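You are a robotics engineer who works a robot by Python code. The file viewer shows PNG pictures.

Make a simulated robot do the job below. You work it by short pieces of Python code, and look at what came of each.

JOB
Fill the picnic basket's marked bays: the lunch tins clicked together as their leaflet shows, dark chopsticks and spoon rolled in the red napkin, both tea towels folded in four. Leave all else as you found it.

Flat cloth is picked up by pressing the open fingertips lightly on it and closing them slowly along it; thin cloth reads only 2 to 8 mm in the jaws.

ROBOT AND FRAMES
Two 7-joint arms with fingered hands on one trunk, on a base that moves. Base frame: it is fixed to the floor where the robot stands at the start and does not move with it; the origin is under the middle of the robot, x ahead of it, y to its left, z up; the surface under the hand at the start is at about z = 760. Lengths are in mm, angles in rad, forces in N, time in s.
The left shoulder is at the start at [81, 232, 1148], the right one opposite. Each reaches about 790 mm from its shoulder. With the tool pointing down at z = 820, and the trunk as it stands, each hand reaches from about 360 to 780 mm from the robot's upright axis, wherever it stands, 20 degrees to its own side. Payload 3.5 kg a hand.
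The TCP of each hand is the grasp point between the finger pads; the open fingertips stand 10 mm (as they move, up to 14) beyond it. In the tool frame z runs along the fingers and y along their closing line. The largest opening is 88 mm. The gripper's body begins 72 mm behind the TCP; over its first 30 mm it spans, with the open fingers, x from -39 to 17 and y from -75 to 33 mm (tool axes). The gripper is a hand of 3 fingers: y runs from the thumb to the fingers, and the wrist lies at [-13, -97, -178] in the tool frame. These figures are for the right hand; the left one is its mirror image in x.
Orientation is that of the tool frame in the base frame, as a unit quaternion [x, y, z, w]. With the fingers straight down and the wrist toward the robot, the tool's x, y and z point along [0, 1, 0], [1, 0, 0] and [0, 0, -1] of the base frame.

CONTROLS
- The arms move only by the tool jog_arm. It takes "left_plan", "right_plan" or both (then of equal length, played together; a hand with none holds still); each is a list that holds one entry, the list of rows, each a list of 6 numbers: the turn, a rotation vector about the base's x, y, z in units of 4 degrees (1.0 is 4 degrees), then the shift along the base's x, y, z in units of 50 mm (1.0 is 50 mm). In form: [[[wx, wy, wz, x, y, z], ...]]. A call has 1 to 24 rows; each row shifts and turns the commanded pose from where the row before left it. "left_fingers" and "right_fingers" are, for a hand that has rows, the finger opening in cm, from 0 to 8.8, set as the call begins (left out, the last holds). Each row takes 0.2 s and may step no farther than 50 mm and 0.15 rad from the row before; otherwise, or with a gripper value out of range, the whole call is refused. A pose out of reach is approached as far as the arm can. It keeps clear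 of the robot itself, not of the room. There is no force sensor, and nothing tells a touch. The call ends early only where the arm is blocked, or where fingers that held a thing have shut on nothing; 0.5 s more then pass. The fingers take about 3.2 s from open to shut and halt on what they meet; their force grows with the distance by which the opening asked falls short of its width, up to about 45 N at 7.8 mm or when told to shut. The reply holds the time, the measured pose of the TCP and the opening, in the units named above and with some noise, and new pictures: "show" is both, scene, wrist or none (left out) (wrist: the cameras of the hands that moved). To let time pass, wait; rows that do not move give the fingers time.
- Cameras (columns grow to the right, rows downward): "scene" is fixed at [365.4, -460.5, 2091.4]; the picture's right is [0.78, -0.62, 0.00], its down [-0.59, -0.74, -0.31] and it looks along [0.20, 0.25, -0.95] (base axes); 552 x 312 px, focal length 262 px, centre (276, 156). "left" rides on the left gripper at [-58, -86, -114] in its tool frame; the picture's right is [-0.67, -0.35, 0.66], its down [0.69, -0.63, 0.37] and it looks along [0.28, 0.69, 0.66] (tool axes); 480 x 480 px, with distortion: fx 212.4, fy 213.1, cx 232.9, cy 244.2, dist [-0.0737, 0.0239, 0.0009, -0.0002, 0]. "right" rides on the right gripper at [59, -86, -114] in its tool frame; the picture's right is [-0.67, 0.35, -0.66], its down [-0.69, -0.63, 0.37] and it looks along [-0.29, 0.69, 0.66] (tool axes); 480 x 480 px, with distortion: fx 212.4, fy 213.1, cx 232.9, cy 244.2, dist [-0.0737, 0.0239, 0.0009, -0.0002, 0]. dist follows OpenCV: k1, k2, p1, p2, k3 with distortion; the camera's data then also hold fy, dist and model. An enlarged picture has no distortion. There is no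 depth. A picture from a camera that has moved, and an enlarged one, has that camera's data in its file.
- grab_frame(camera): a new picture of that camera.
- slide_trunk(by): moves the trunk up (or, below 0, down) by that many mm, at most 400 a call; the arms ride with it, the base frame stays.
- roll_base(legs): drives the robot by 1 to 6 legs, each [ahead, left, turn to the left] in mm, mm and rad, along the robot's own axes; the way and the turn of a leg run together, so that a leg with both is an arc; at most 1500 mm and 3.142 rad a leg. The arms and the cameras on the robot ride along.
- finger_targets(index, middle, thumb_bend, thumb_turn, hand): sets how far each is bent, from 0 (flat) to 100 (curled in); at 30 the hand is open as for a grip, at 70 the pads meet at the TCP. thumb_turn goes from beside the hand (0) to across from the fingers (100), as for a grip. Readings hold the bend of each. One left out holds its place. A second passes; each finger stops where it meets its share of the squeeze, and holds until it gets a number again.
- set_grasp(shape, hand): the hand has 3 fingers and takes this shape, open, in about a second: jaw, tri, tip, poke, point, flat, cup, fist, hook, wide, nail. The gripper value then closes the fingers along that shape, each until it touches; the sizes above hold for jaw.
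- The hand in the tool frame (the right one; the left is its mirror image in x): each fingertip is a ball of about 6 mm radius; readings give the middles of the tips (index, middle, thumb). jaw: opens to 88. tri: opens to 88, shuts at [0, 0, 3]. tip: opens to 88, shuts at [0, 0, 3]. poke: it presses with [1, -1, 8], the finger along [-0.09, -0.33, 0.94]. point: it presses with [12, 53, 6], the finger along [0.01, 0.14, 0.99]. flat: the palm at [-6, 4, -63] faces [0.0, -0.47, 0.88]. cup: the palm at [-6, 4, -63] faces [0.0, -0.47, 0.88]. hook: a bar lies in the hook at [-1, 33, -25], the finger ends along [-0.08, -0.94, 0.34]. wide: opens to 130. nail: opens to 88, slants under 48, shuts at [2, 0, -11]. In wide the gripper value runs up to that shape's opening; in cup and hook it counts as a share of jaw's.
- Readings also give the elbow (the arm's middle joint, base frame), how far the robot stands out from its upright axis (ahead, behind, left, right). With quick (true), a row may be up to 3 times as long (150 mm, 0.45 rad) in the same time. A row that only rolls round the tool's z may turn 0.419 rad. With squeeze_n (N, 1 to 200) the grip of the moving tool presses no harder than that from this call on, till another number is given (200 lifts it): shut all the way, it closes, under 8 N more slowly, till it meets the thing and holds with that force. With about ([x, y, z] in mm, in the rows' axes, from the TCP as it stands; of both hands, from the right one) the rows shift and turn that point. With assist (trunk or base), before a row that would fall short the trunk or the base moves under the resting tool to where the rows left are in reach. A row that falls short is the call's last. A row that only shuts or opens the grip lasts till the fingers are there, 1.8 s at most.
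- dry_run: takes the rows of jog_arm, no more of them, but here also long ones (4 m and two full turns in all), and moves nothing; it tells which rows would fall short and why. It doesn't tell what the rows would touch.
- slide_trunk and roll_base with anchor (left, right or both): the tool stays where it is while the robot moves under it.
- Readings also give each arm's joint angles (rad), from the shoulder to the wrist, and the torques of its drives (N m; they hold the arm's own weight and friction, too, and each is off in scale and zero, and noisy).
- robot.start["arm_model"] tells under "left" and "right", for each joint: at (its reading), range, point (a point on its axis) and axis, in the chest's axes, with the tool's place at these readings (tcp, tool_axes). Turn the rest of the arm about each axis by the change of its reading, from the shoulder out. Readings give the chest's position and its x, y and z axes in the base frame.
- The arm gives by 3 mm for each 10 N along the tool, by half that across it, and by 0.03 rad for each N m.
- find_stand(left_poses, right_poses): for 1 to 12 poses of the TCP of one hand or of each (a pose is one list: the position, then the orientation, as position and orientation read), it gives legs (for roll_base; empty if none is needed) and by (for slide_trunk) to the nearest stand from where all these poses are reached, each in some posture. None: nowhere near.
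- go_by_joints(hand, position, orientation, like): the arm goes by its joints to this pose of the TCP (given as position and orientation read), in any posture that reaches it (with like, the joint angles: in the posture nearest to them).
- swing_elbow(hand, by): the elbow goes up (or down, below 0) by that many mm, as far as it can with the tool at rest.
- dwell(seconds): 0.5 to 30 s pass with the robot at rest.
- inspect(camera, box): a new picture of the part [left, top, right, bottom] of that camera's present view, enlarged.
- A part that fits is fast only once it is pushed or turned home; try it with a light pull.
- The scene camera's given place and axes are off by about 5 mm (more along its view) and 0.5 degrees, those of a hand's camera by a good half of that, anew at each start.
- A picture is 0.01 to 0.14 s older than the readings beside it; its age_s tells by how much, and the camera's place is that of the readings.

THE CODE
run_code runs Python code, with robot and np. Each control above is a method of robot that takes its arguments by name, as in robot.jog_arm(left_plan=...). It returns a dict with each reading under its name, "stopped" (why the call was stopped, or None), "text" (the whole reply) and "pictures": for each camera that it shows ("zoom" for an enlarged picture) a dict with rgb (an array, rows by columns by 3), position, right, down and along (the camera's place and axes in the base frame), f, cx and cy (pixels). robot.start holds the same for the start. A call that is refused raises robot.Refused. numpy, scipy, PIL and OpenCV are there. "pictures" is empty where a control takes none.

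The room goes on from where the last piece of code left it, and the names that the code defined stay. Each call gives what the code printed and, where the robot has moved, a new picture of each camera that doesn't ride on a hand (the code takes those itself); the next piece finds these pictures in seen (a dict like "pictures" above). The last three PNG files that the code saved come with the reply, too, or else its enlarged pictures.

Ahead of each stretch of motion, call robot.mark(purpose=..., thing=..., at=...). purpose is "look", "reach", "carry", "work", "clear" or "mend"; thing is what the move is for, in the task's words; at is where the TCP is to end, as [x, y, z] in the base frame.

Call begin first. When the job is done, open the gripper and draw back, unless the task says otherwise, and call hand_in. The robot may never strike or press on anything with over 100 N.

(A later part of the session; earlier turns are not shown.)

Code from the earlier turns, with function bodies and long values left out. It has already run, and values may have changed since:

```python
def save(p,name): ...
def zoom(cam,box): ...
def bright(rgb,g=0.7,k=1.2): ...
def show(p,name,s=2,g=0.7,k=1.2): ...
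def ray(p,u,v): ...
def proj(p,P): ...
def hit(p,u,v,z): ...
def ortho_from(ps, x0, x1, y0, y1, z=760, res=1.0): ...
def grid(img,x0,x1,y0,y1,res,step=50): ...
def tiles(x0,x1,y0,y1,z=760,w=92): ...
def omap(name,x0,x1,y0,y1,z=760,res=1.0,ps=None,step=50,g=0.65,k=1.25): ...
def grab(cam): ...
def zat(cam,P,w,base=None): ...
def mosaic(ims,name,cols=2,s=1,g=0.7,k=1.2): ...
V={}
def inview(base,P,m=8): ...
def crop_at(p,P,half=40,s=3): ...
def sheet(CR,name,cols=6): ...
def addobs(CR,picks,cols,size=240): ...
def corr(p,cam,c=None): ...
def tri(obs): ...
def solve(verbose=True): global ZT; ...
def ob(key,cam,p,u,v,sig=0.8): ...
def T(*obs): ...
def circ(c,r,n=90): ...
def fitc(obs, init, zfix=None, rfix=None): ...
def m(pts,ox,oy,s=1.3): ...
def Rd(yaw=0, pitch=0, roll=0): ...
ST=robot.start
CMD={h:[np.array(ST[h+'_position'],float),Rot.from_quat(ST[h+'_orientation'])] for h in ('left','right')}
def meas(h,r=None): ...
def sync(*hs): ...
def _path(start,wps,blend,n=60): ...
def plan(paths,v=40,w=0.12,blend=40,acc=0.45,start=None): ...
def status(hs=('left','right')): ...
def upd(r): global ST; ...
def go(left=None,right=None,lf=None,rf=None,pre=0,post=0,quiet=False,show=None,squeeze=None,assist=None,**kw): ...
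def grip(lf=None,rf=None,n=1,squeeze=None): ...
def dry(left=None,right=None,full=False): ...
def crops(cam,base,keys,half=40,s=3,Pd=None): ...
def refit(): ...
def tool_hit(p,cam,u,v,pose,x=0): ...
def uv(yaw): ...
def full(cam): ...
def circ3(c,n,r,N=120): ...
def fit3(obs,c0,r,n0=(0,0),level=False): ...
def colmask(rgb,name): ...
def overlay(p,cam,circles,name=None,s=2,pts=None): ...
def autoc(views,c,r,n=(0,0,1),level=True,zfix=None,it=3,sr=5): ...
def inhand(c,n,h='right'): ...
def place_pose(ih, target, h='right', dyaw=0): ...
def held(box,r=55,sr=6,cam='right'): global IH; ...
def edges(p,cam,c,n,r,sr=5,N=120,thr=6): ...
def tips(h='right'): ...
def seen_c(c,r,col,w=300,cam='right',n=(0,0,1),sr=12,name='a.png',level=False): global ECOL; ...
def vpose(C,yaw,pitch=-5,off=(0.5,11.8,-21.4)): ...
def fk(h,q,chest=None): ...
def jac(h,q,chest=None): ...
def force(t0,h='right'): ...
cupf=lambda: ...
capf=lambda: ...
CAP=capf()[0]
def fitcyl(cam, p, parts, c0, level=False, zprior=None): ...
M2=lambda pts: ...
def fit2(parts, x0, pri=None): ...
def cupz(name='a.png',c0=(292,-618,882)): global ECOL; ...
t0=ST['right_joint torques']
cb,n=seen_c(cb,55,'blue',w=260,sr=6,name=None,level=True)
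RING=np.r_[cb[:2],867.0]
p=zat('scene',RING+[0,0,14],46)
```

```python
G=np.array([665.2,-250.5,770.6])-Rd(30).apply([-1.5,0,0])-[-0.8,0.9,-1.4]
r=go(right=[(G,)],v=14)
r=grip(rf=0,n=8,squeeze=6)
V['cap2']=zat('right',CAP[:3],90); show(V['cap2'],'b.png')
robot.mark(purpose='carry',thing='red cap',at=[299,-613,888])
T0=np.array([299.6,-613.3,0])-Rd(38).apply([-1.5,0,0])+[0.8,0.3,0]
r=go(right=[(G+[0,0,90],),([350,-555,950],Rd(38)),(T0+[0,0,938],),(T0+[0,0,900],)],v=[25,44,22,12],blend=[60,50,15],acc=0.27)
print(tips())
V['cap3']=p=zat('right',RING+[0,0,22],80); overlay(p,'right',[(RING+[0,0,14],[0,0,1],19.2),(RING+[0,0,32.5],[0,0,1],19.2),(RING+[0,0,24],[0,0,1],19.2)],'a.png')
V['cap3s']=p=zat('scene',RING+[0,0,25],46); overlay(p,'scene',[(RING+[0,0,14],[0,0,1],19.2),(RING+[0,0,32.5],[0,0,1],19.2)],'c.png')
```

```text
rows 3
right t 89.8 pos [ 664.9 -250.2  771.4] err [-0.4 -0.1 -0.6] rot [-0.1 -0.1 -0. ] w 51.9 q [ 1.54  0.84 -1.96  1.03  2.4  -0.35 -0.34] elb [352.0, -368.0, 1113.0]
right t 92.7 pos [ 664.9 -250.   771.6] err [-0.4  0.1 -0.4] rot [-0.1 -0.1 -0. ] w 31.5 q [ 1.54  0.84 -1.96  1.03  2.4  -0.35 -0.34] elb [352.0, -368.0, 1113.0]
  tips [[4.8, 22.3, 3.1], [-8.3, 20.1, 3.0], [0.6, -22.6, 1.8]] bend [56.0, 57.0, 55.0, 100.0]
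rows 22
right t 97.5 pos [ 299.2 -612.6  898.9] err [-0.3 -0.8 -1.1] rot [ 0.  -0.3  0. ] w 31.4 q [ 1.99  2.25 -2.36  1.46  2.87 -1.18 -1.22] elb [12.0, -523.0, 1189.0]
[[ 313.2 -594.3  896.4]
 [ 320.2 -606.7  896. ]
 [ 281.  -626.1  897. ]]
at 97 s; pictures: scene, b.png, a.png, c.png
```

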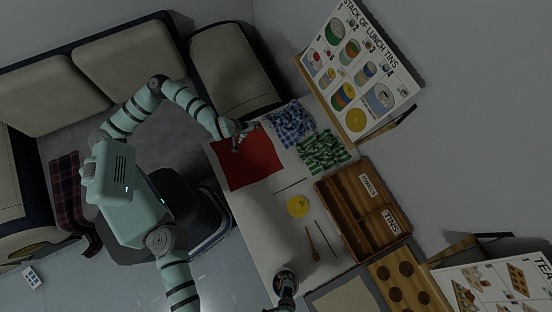

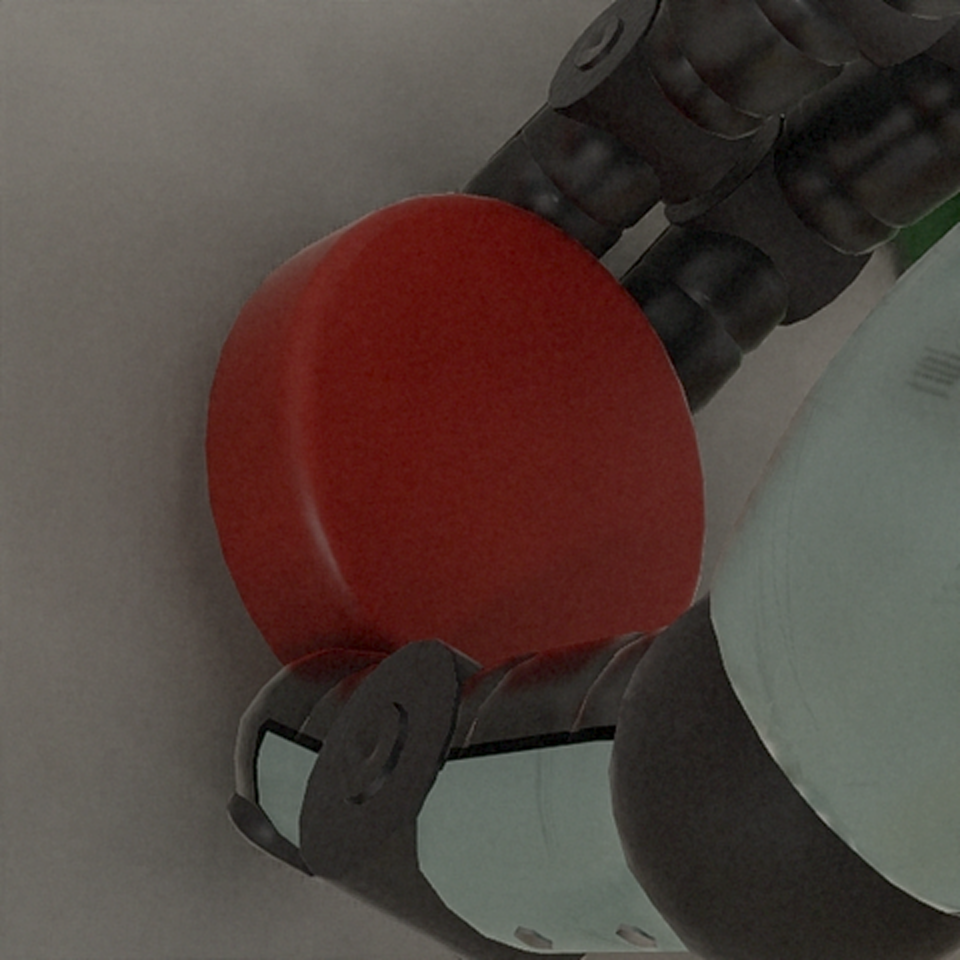

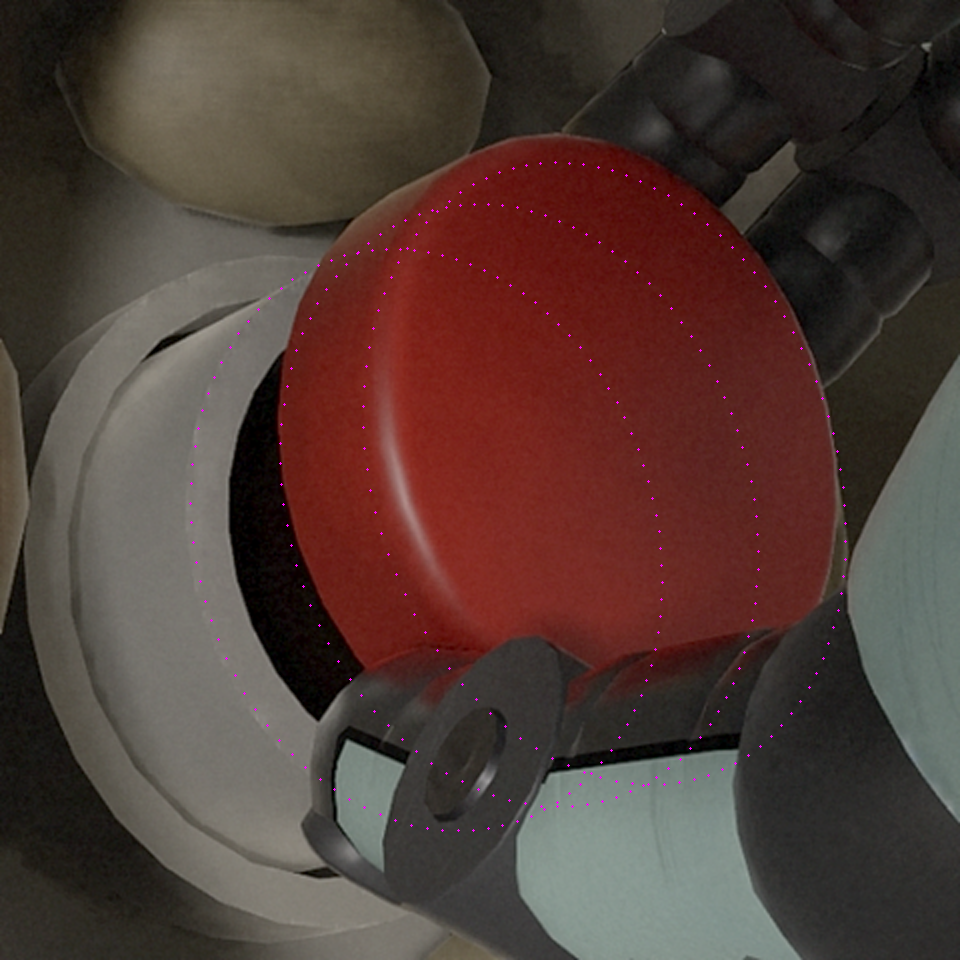

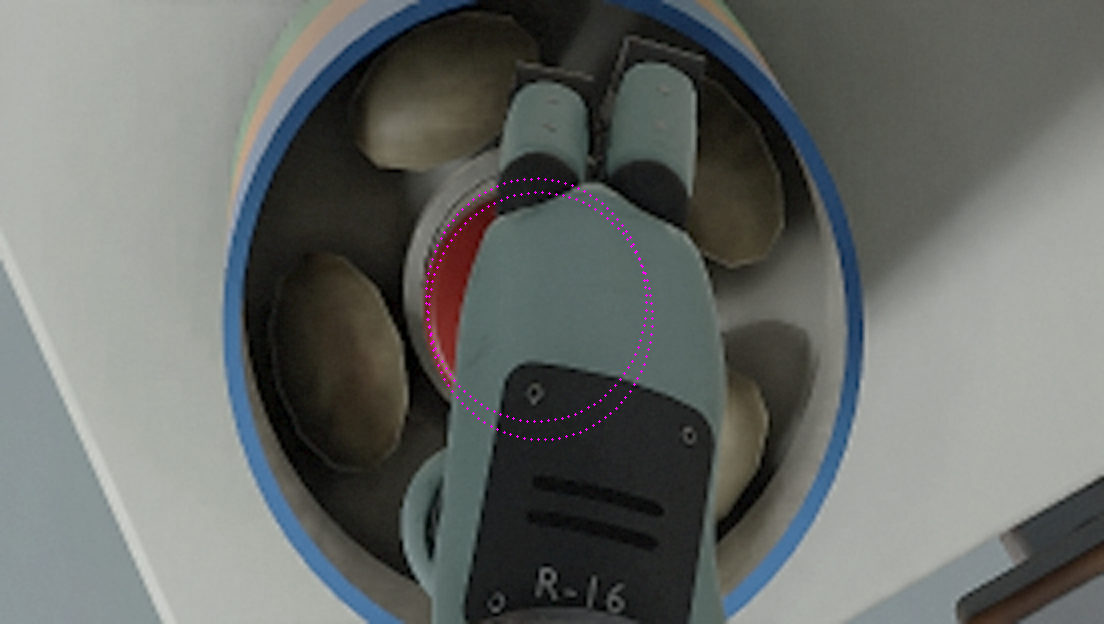

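```python
t0=ST['right_joint torques']; p0=CMD['right'][0]+[-1.0,-1.2,0]
r=go(right=[(p0-[0,0,2],),(p0-[0,0,9.5],)],v=2.5); print(force(t0))
V['cap4']=p=zat('right',RING+[0,0,18],80); overlay(p,'right',[(RING+[0,0,14],[0,0,1],19.2),(RING+[0,0,22.5],[0,0,1],19.2)],'a.png')
```

```text
rows 5
right t 98.8 pos [ 297.7 -613.9  889.9] err [-0.8 -0.9 -0.6] rot [ 0.  -0.3  0. ] w 31.2 q [ 2.04  2.24 -2.42  1.45  2.87 -1.17 -1.24] elb [14.0, -524.0, 1185.0]
[ 0.2  0.8 -2.7]
at 99 s; pictures: scene, a.png
```

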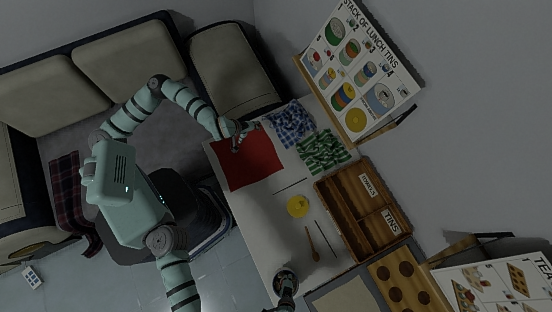

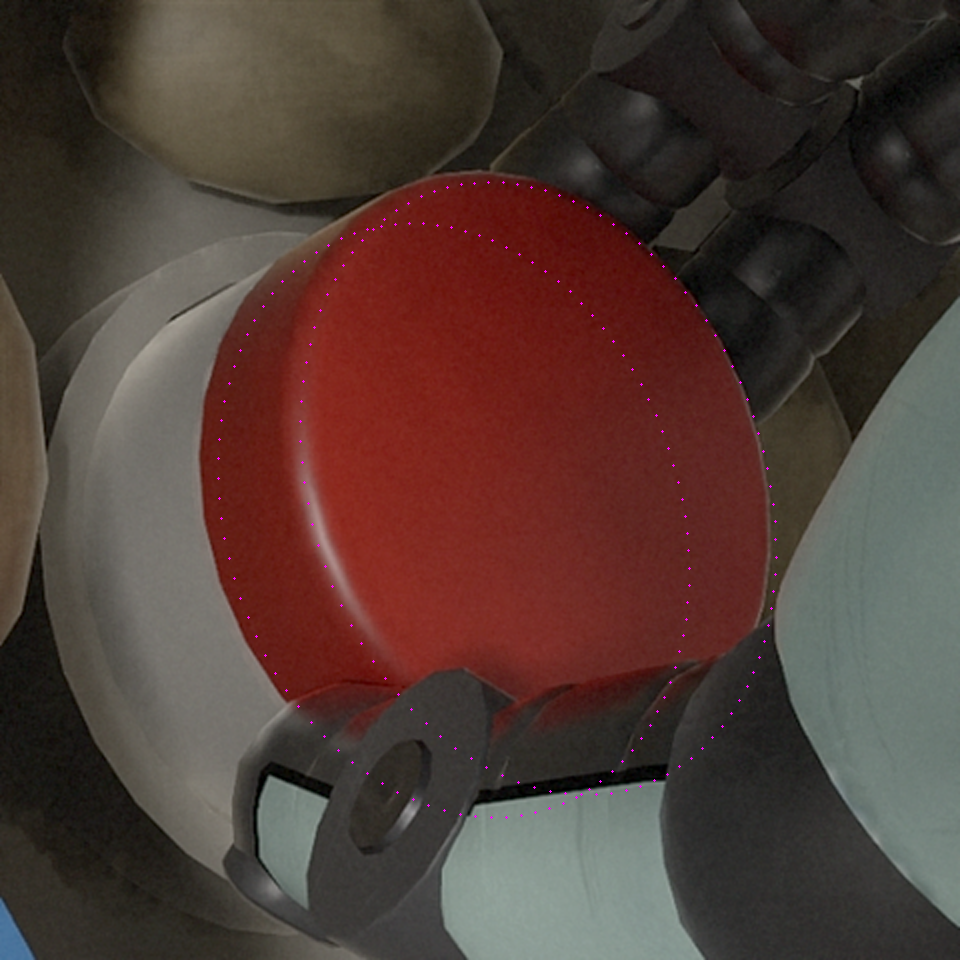

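```python
robot.mark(purpose='work',thing='red cap',at=[298,-612,896])
p0=CMD['right'][0]
r=go(right=[(p0+[0,0.5,16],)],rf=43,pre=2,v=5,squeeze=20)
V['cap5']=p=zat('right',RING+[0,0,18],80); overlay(p,'right',[(RING+[0,0,14],[0,0,1],19.2),(RING+[0,0,22.5],[0,0,1],19.2)],'a.png')
r=go(right=[([299.3,-611.8,903],)],rf=13,v=0.8); t0=ST['right_joint torques']; print(tips())
r=go(right=[([299.0,-613.8,889],)],v=3); print(force(t0),tips())
V['cap6']=p=zat('right',RING+[0,0,18],80); overlay(p,'right',[(RING+[0,0,14],[0,0,1],19.2),(RING+[0,0,22.5],[0,0,1],19.2)],'b.png')
```

```text
rows 6
right t 101.4 pos [ 297.  -613.   905.6] err [-1.5 -0.5 -0.9] rot [ 0.  -0.3  0. ] w 42.8 q [ 2.    2.27 -2.33  1.47  2.85 -1.21 -1.18] elb [7.0, -522.0, 1187.0]
rows 5
right t 104.4 pos [ 298.7 -612.3  902.8] err [-0.6 -0.5 -0.2] rot [-0.1 -0.2  0.2] w 12.0 q [ 2.    2.26 -2.35  1.46  2.85 -1.2  -1.2 ] elb [10.0, -523.0, 1188.0]
[[ 305.1 -599.8  899.5]
 [ 314.1 -611.9  900. ]
 [ 288.7 -620.4  899.7]]
rows 5
right t 105.8 pos [ 298.1 -613.3  899. ] err [-0.9  0.5 10. ] rot [-0.2 -0.2  0. ] w 14.7 q [ 2.05  2.24 -2.41  1.43  2.87 -1.2  -1.22] elb [16.0, -525.0, 1186.0]
[  7.9   7.3 -29.4] [[ 300.7 -606.2  898.2]
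 [ 310.  -615.3  898.1]
 [ 291.4 -618.3  898.6]]
at 106 s; pictures: scene, a.png, b.png
```

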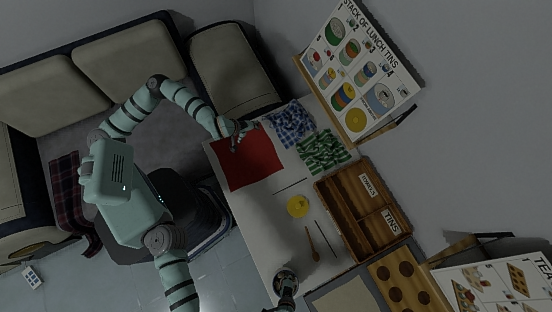

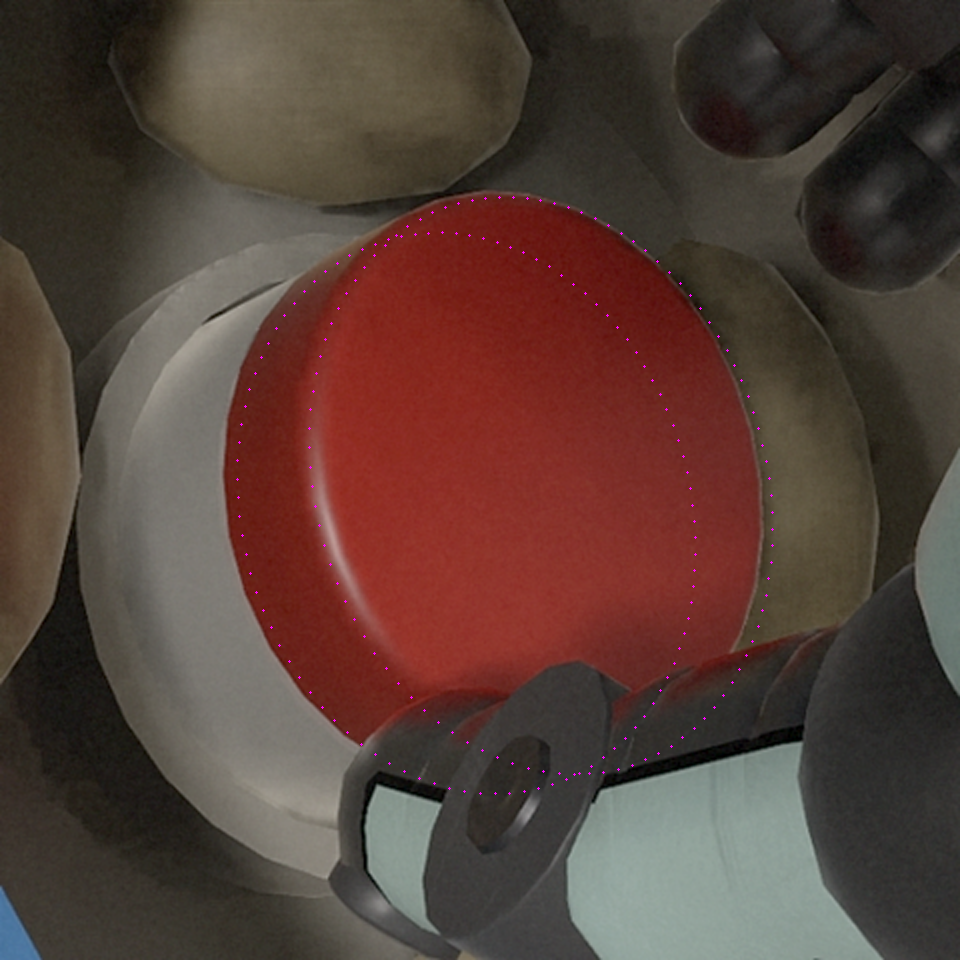

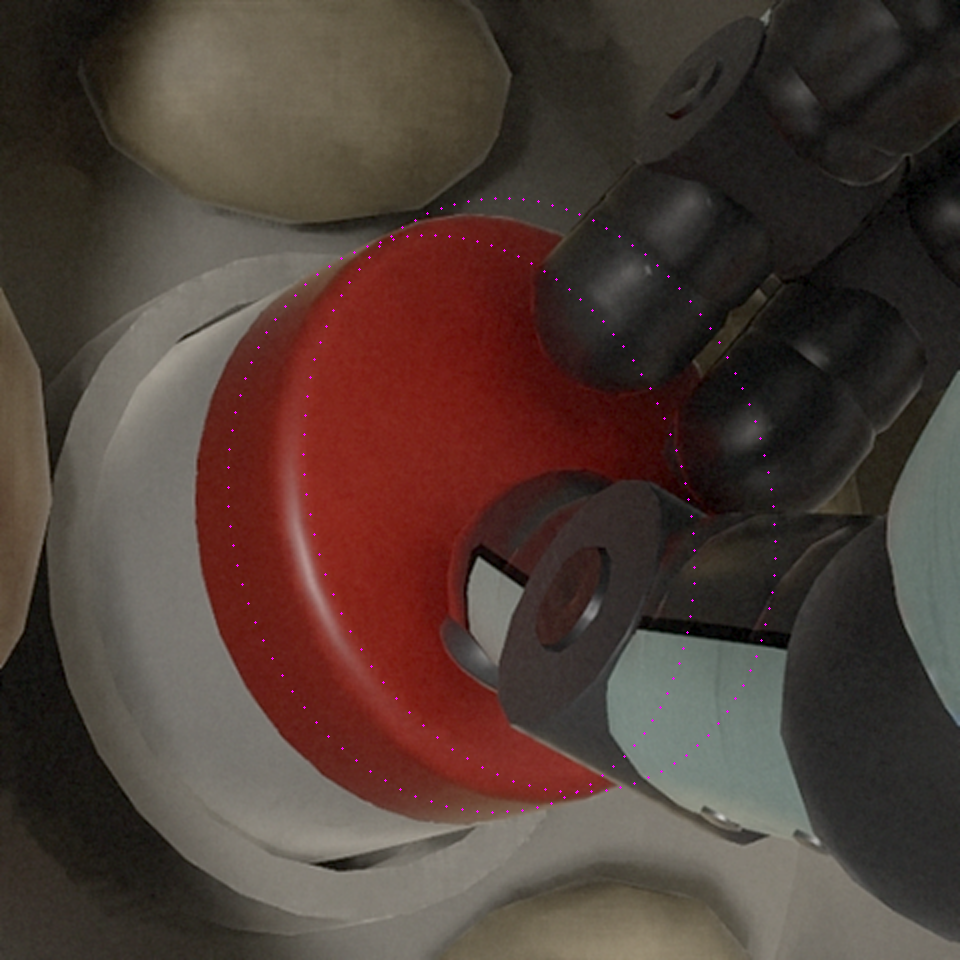

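```python
r=go(right=[(CMD['right'][0]+[0,-1.0,-5],)],v=2.5); print(force(t0),tips())
V['cap7']=p=zat('right',RING+[0,0,18],80); overlay(p,'right',[(RING+[0,0,14],[0,0,1],19.2),(RING+[0,0,22.5],[0,0,1],19.2)],'a.png')
robot.mark(purpose='clear',thing='red cap',at=[299,-612,932])
r=go(right=[([299.2,-612.3,905],),([301,-611,932],)],v=[10,22])
V['cap8']=p=zat('right',RING+[0,0,18],80); overlay(p,'right',[(RING+[0,0,14],[0,0,1],19.2),(RING+[0,0,22.5],[0,0,1],19.2)],'b.png')
cb,n=seen_c(cb,55,'blue',w=260,sr=6,name=None,level=True)
```

```text
rows 3
right t 106.9 pos [ 298.8 -613.6  897.6] err [-0.2  1.2 13.6] rot [-0.1 -0.6  0. ] w 13.3 q [ 2.08  2.24 -2.44  1.42  2.88 -1.2  -1.23] elb [17.0, -525.0, 1183.0]
[  7.    2.  -46.9] [[ 298.4 -607.6  897.9]
 [ 309.5 -617.8  897.6]
 [ 296.9 -616.4  899.6]]
rows 5
right t 108.4 pos [ 300.7 -611.7  930.2] err [-0.3 -0.7 -1.8] rot [ 0.  -0.3  0. ] w 11.5 q [ 1.98  2.29 -2.23  1.49  2.82 -1.28 -1.08] elb [1.0, -521.0, 1189.0]
blue [ 299.84 -613.07  901.58] [-0. -0.  1.] 0.17 tilt 0.0
at 108 s; pictures: scene, a.png, b.png
```

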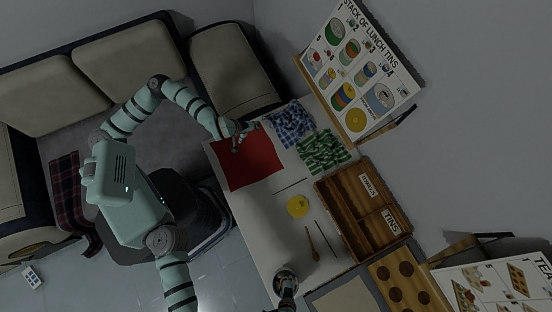

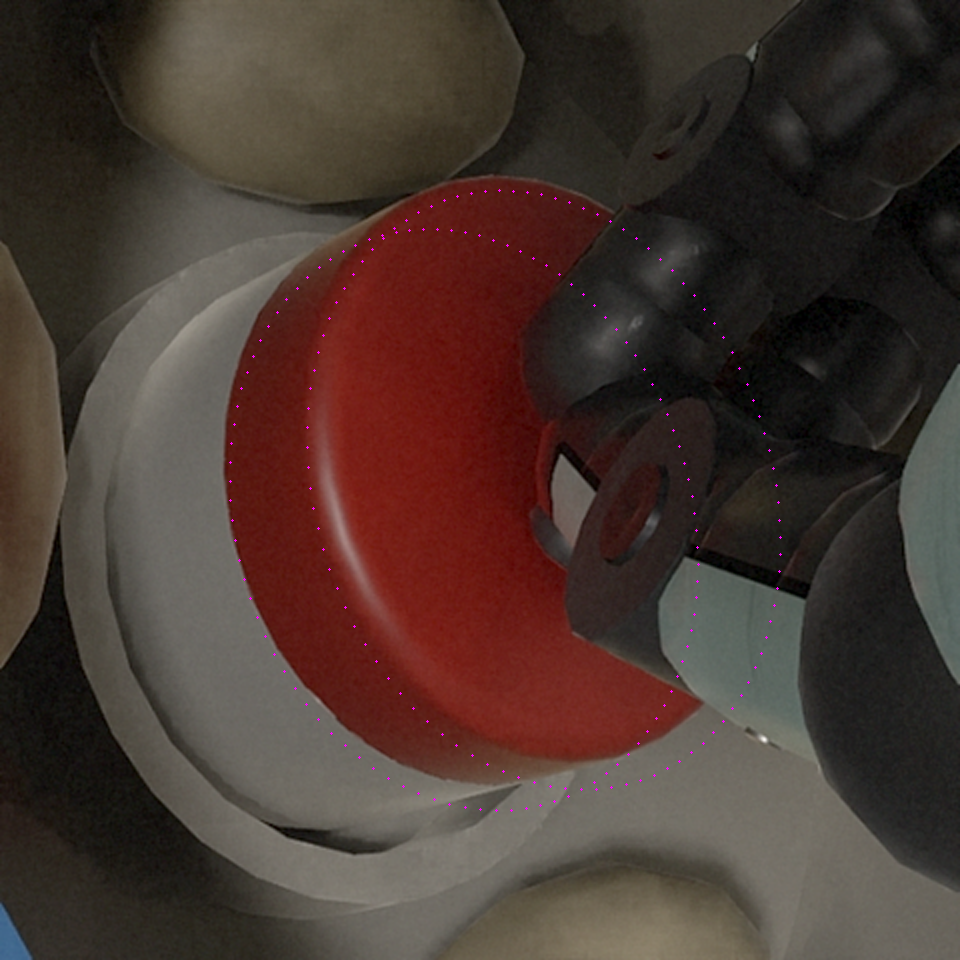

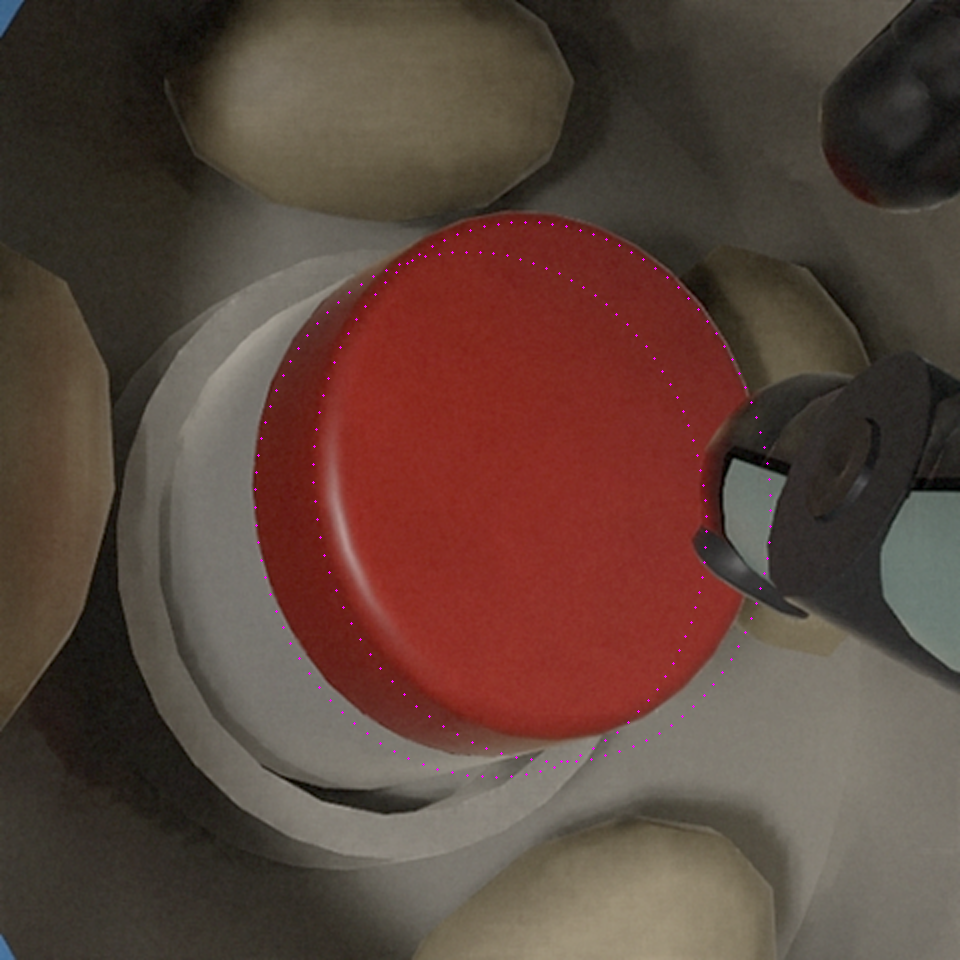

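```python
def cr(p,x0,y0,x1,y1): return np.asarray(p['rgb'])[y0//2:y1//2,x0//2:x1//2]
mosaic([cr(V['cap5'],160,220,400,780),cr(V['cap6'],130,240,370,800),cr(V['cap7'],160,220,400,780),cr(V['cap8'],200,230,440,790)],'a.png',cols=4,s=3,g=0.8,k=1.9)
for k,row in (('cap4',230),('cap5',235),('cap6',255),('cap7',235),('cap8',240)):
    a=np.asarray(V[k]['rgb']).astype(float)[row-4:row+5].mean(0); red=a[:,0]-a[:,1]; j=np.argmax(red[60:]>15)+60; print(k,j,a[j-14:j+2,1].round().astype(int))
```

```text
cap4 99 [62 61 62 63 62 62 62 62 63 63 63 67 69 68 47 15]
cap5 111 [66 66 66 67 67 67 67 67 67 68 67 67 70 74 51 16]
cap6 97 [64 64 64 64 64 63 64 65 65 65 65 65 65 67 48 15]
cap7 112 [55 56 56 56 56 57 56 56 57 57 57 57 59 47 15  6]
cap8 126 [63 63 63 63 63 63 63 62 64 64 63 64 66 63 34  9]
at 108 s; pictures: a.png
```

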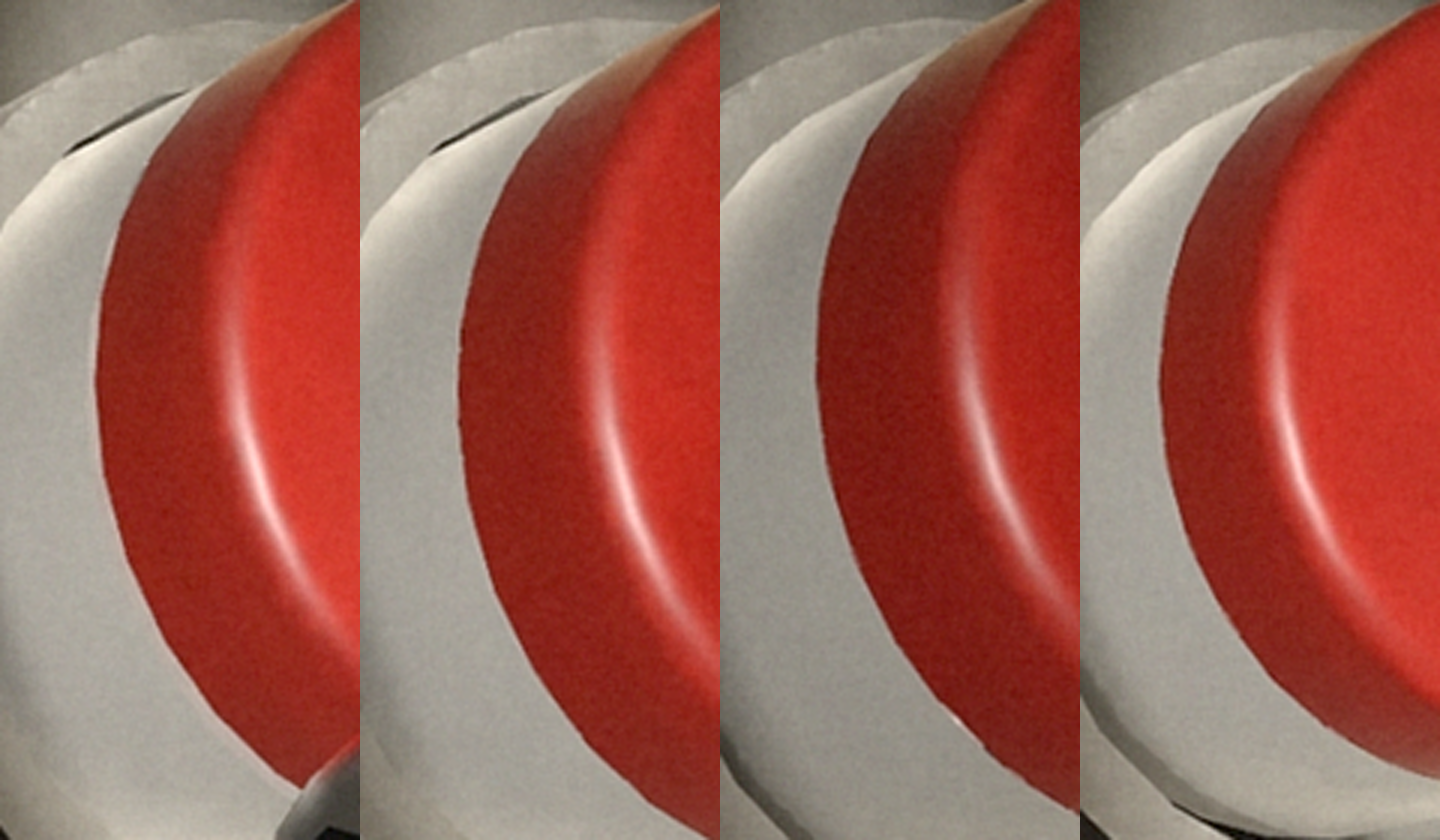

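```python
KN=fitc([('right',V['R0_lid'],m([(955,893),(995,852),(1062,928),(1022,968)],624,624)),('scene',V['S_lid'],m([(1054,596),(1090,559),(1127,596),(1091,633)],718,406))],[555,-392,790,15])[0]; print(KN)
robot.mark(purpose='reach',thing='yellow lid',at=[559,-395,780])
r=go(right=[([330,-585,945],Rd(35)),([535,-420,880],Rd(25)),([KN[0],KN[1],825],)],rf=52,v=[35,40,22],blend=[40,60],post=1)
V['lid1']=p=zat('right',KN[:3]-[0,0,15],200); overlay(p,'right',[(KN[:3],[0,0,1],15.3),(np.r_[KN[:2],767],[0,0,1],55)],'a.png')
p=zat('scene',RING+[0,0,14],46); V['S_cap2']=p; overlay(p,'scene',[(RING+[0,0,22.5],[0,0,1],19.2),(RING,[0,0,1],23.5)],'b.png')
ECOL='blue'; ps=zat('scene',[299,-613,900],60); cbs,_,e=autoc([('scene',ps)],[299.6,-613.5,901.7],55,zfix=901.7,sr=5,it=4); print(cbs,e)
```

```text
[ 560.  -393.8  793.2   15.2]
rows 14
right t 112.0 pos [ 559.7 -394.6  823.8] err [-0.3 -0.8 -1.2] rot [0.1 0.1 0.2] w 52.4 q [ 1.59  1.4  -2.02  1.52  2.32 -0.3  -0.41] elb [249.0, -483.0, 1180.0]
[ 299.6  -613.79  901.7 ] 0.21
at 112 s; pictures: scene, a.png, b.png
```

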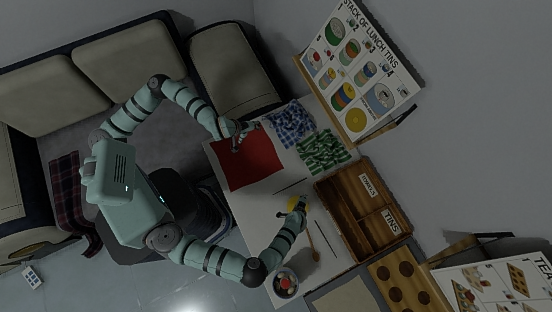

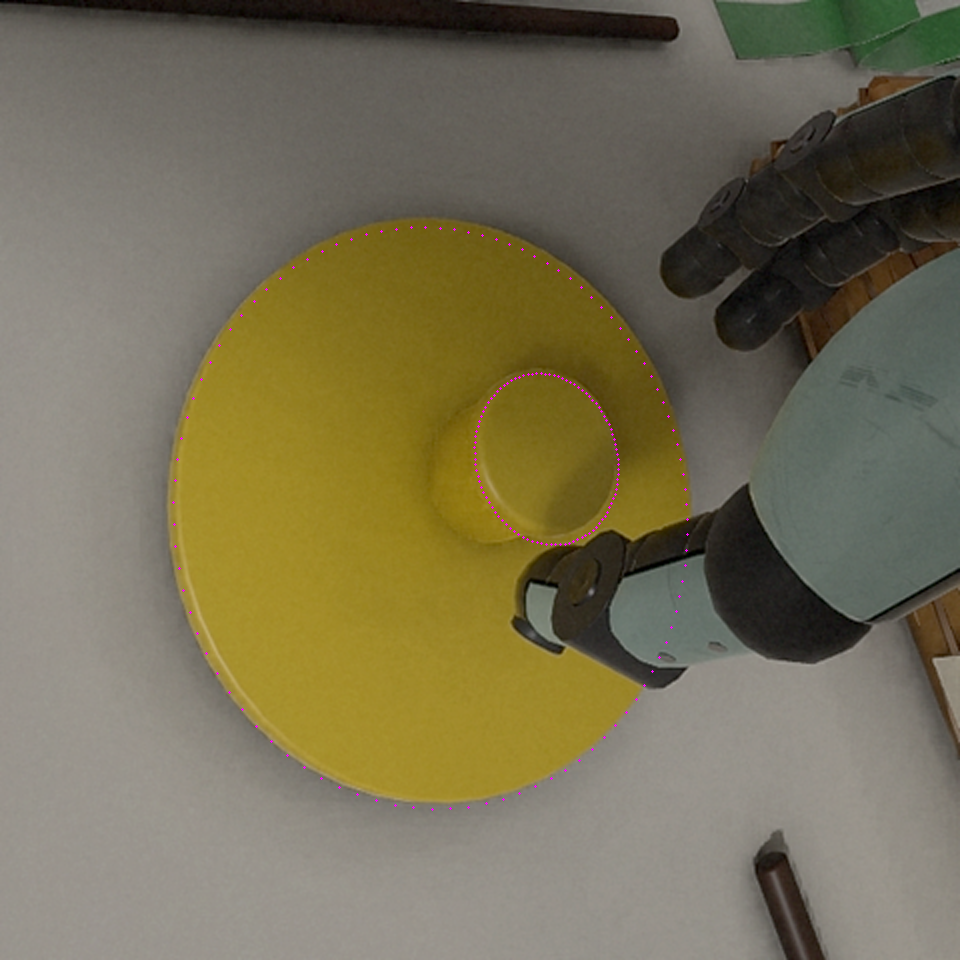

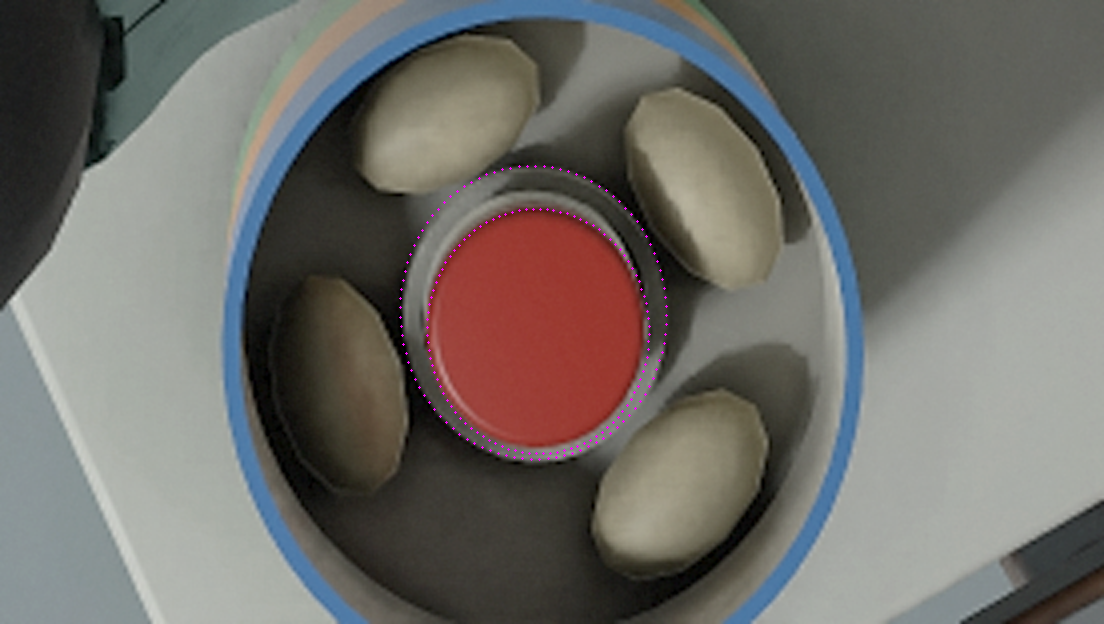

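```python
ECOL='yellow'; cl,_,e=autoc([('right',V['lid1'])],[560.4,-392.8,767],55,sr=5,it=4); print('lid',cl,e)
q=corr(V['lid1'],'right'); print([(z,round(float(np.hypot(*(hit(q,*M2([(432,470)])[0],z)[:2]-cl[:2]))),1)) for z in (766,768,770,772)])
Rl=Rd(25); G=np.array([560.3,-393.0,782])-Rl.apply([-1.5,0,0])-[-0.3,-0.6,-1]
r=go(right=[(G,)],v=15)
r=grip(rf=0,squeeze=20)
robot.mark(purpose='carry',thing='yellow lid',at=[299,-613,917])
T0=np.array([299.7,-613.4,0])-Rd(32).apply([-1.5,0,0])+[0.6,0.3,0]
r=go(right=[(G+[-10,-5,110],),([365,-555,960],Rd(32)),(T0+[0,0,950],),(T0+[0,0,934],)],v=[28,40,20,10],blend=[60,50,10],acc=0.27)
ps,R=meas('right'); IH=(np.array([-1.5,0,782-767.0]),np.array([0,0,-1.0]))
p,c,n=held([30,130,330,430],sr=10); overlay(p,'right',[(c,n,55),(np.r_[299.8,-613.1,901.7],[0,0,1],55)],'a.png')
```

```text
lid [ 559.56 -392.42  769.62] 0.28
[(766, 8.1), (768, 9.1), (770, 10.1), (772, 11.1)]
rows 4
right t 113.2 pos [ 559.5 -391.4  783.5] err [-0.5 -0.4  0.5] rot [0.1 0.1 0.2] w 52.4 q [ 1.45  1.34 -1.94  1.46  2.32 -0.24 -0.48] elb [258.0, -480.0, 1151.0]
right t 115.7 pos [ 559.  -391.2  783.9] err [-1.  -0.2  0.9] rot [0.1 0.2 0.2] w 12.7 q [ 1.46  1.34 -1.94  1.46  2.33 -0.24 -0.47] elb [258.0, -480.0, 1152.0]
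  tips [[5.1, 8.2, 4.0], [-10.3, 8.0, 2.7], [-0.8, -21.9, 1.6]] bend [67.0, 68.0, 55.0, 100.0]
rows 18
right t 119.8 pos [ 298.6 -612.8  933.1] err [-0.9 -1.  -0.9] rot [-0.2 -0.1 -0.2] w 12.5 q [ 1.9   2.31 -2.17  1.54  2.78 -1.18 -1.02] elb [-8.0, -517.0, 1196.0]
held [ 295.32 -617.28  917.85] [-0.0098  0.0093  0.9999] 0.2 tilt 0.8
at 120 s; pictures: scene, a.png
```

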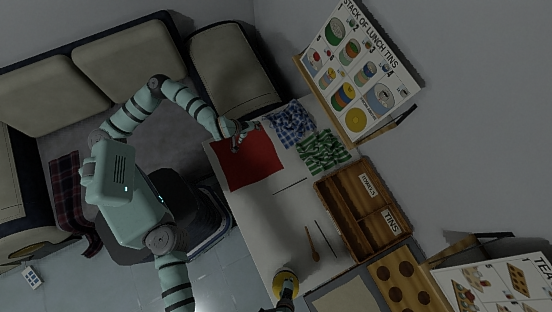

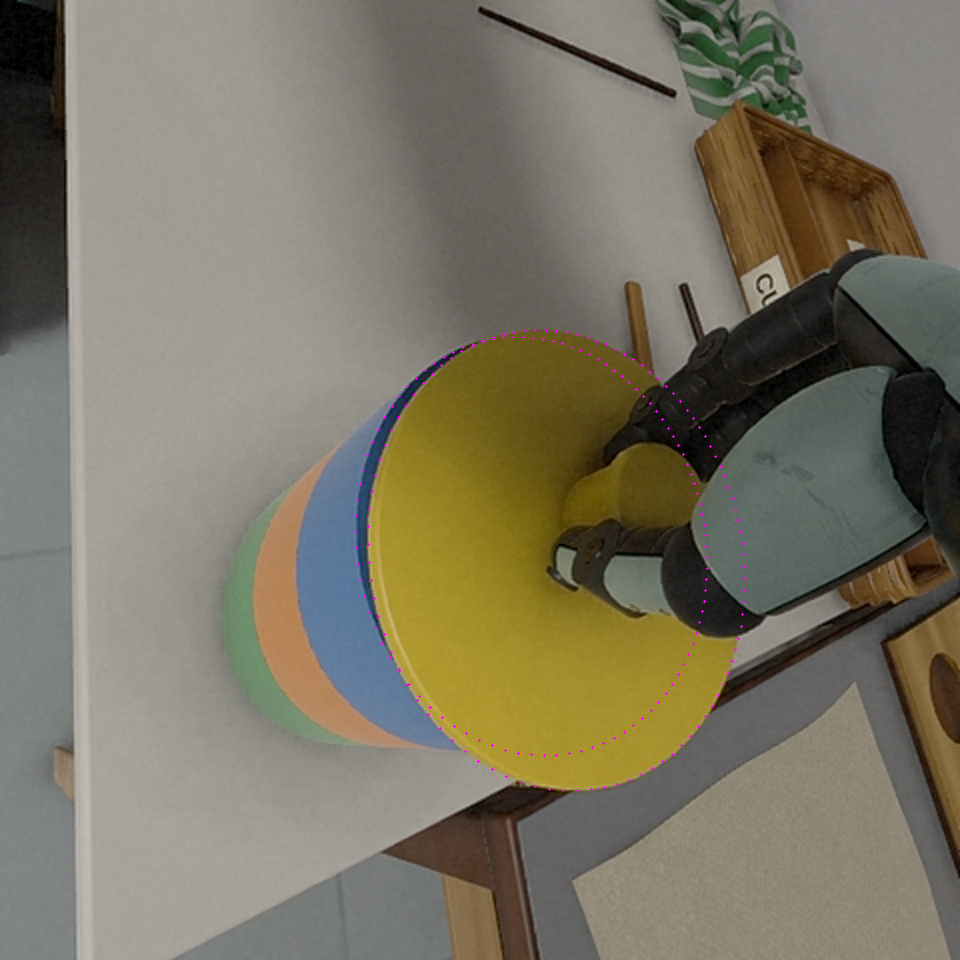

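```python
ECOL='yellow'; ps=zat('scene',c,60); cs,_,e=autoc([('scene',ps)],c,55,zfix=917,sr=6,it=4); print(cs,e)
overlay(ps,'scene',[(cs,[0,0,1],55)],'a.png')
p=zat('right',[295,-617,930],90); show(p,'b.png')
```

```text
[ 295.38 -618.23  917.  ] 0.21
at 120 s; pictures: a.png, b.png
```

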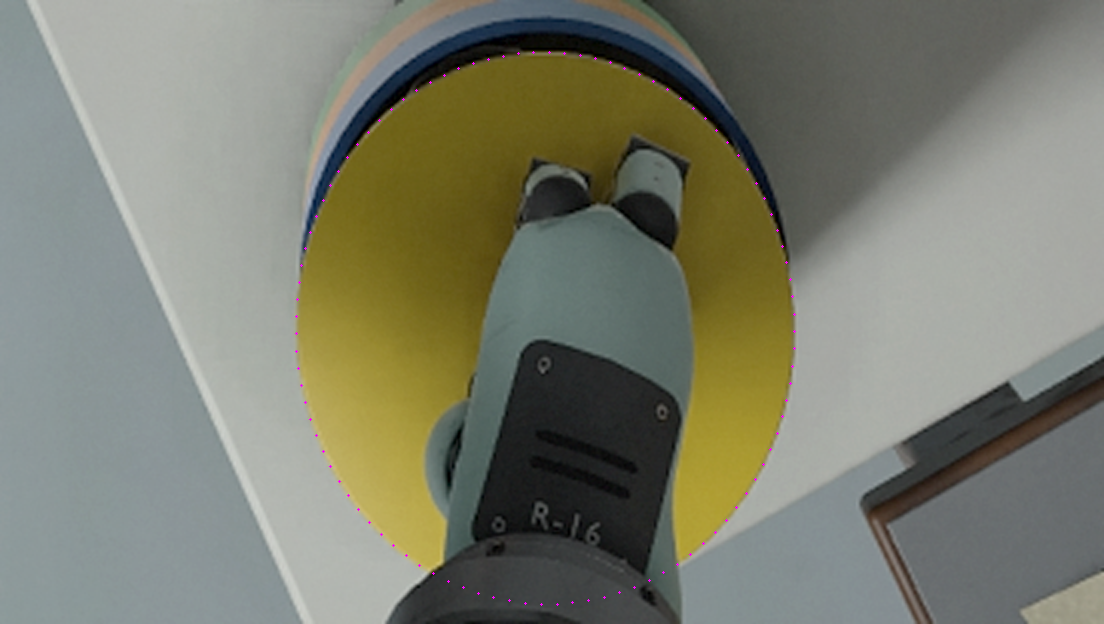

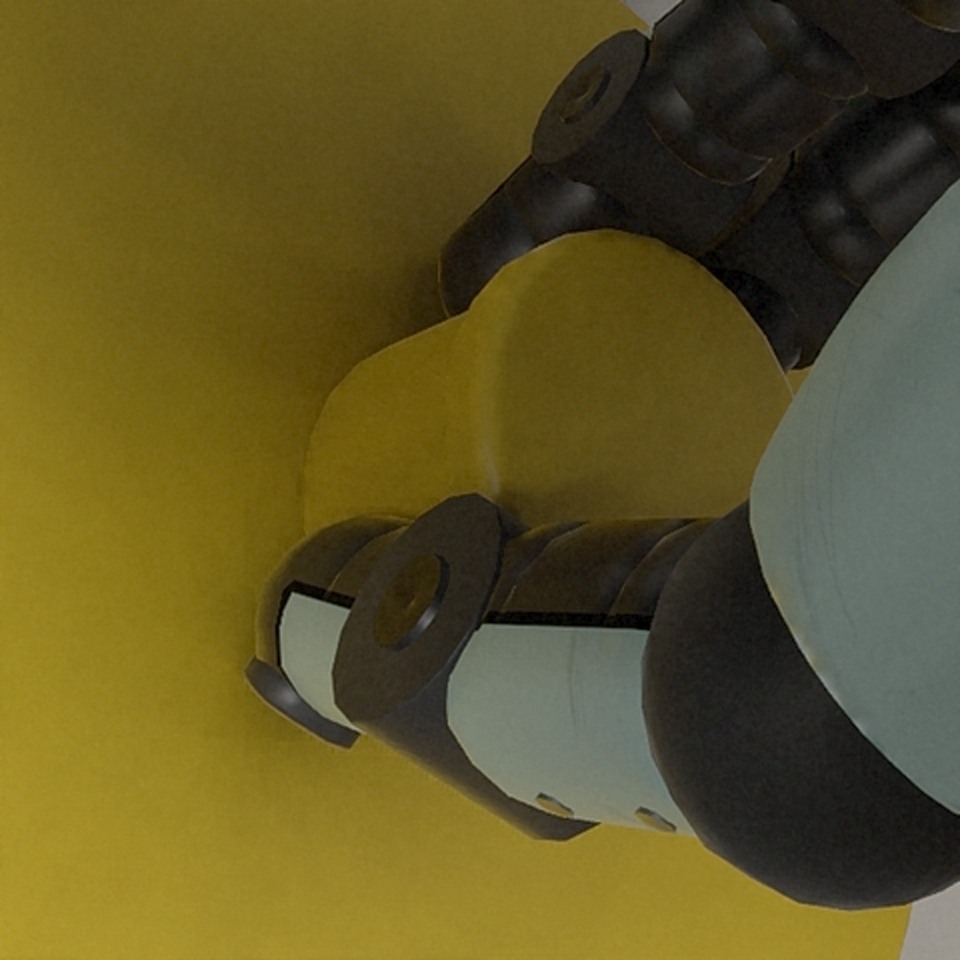

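```python
t0=ST['right_joint torques']; p0=CMD['right'][0]+[4.4,4.3,0]
r=go(right=[(p0-[0,0,2],),(p0-[0,0,13.5],)],v=3.5,blend=2); print(force(t0))
ECOL='yellow'; p,c,n=held([30,130,330,430],sr=6); overlay(p,'right',[(c,n,55)],'a.png')
V['seam0']=zat('right',[299.8-45,-613+32,902],80); show(V['seam0'],'b.png')
```

```text
rows 6
right t 121.5 pos [ 302.6 -608.   921. ] err [-1.3 -0.5  0.5] rot [-0.2 -0.1 -0.2] w 13.2 q [ 1.92  2.3  -2.22  1.55  2.78 -1.13 -1.05] elb [-3.0, -519.0, 1195.0]
[ 4.4 -2.4 -5.6]
held [ 300.29 -613.73  906.21] [-0.0278  0.003   0.9996] 0.21 tilt 1.6
at 121 s; pictures: scene, a.png, b.png
```

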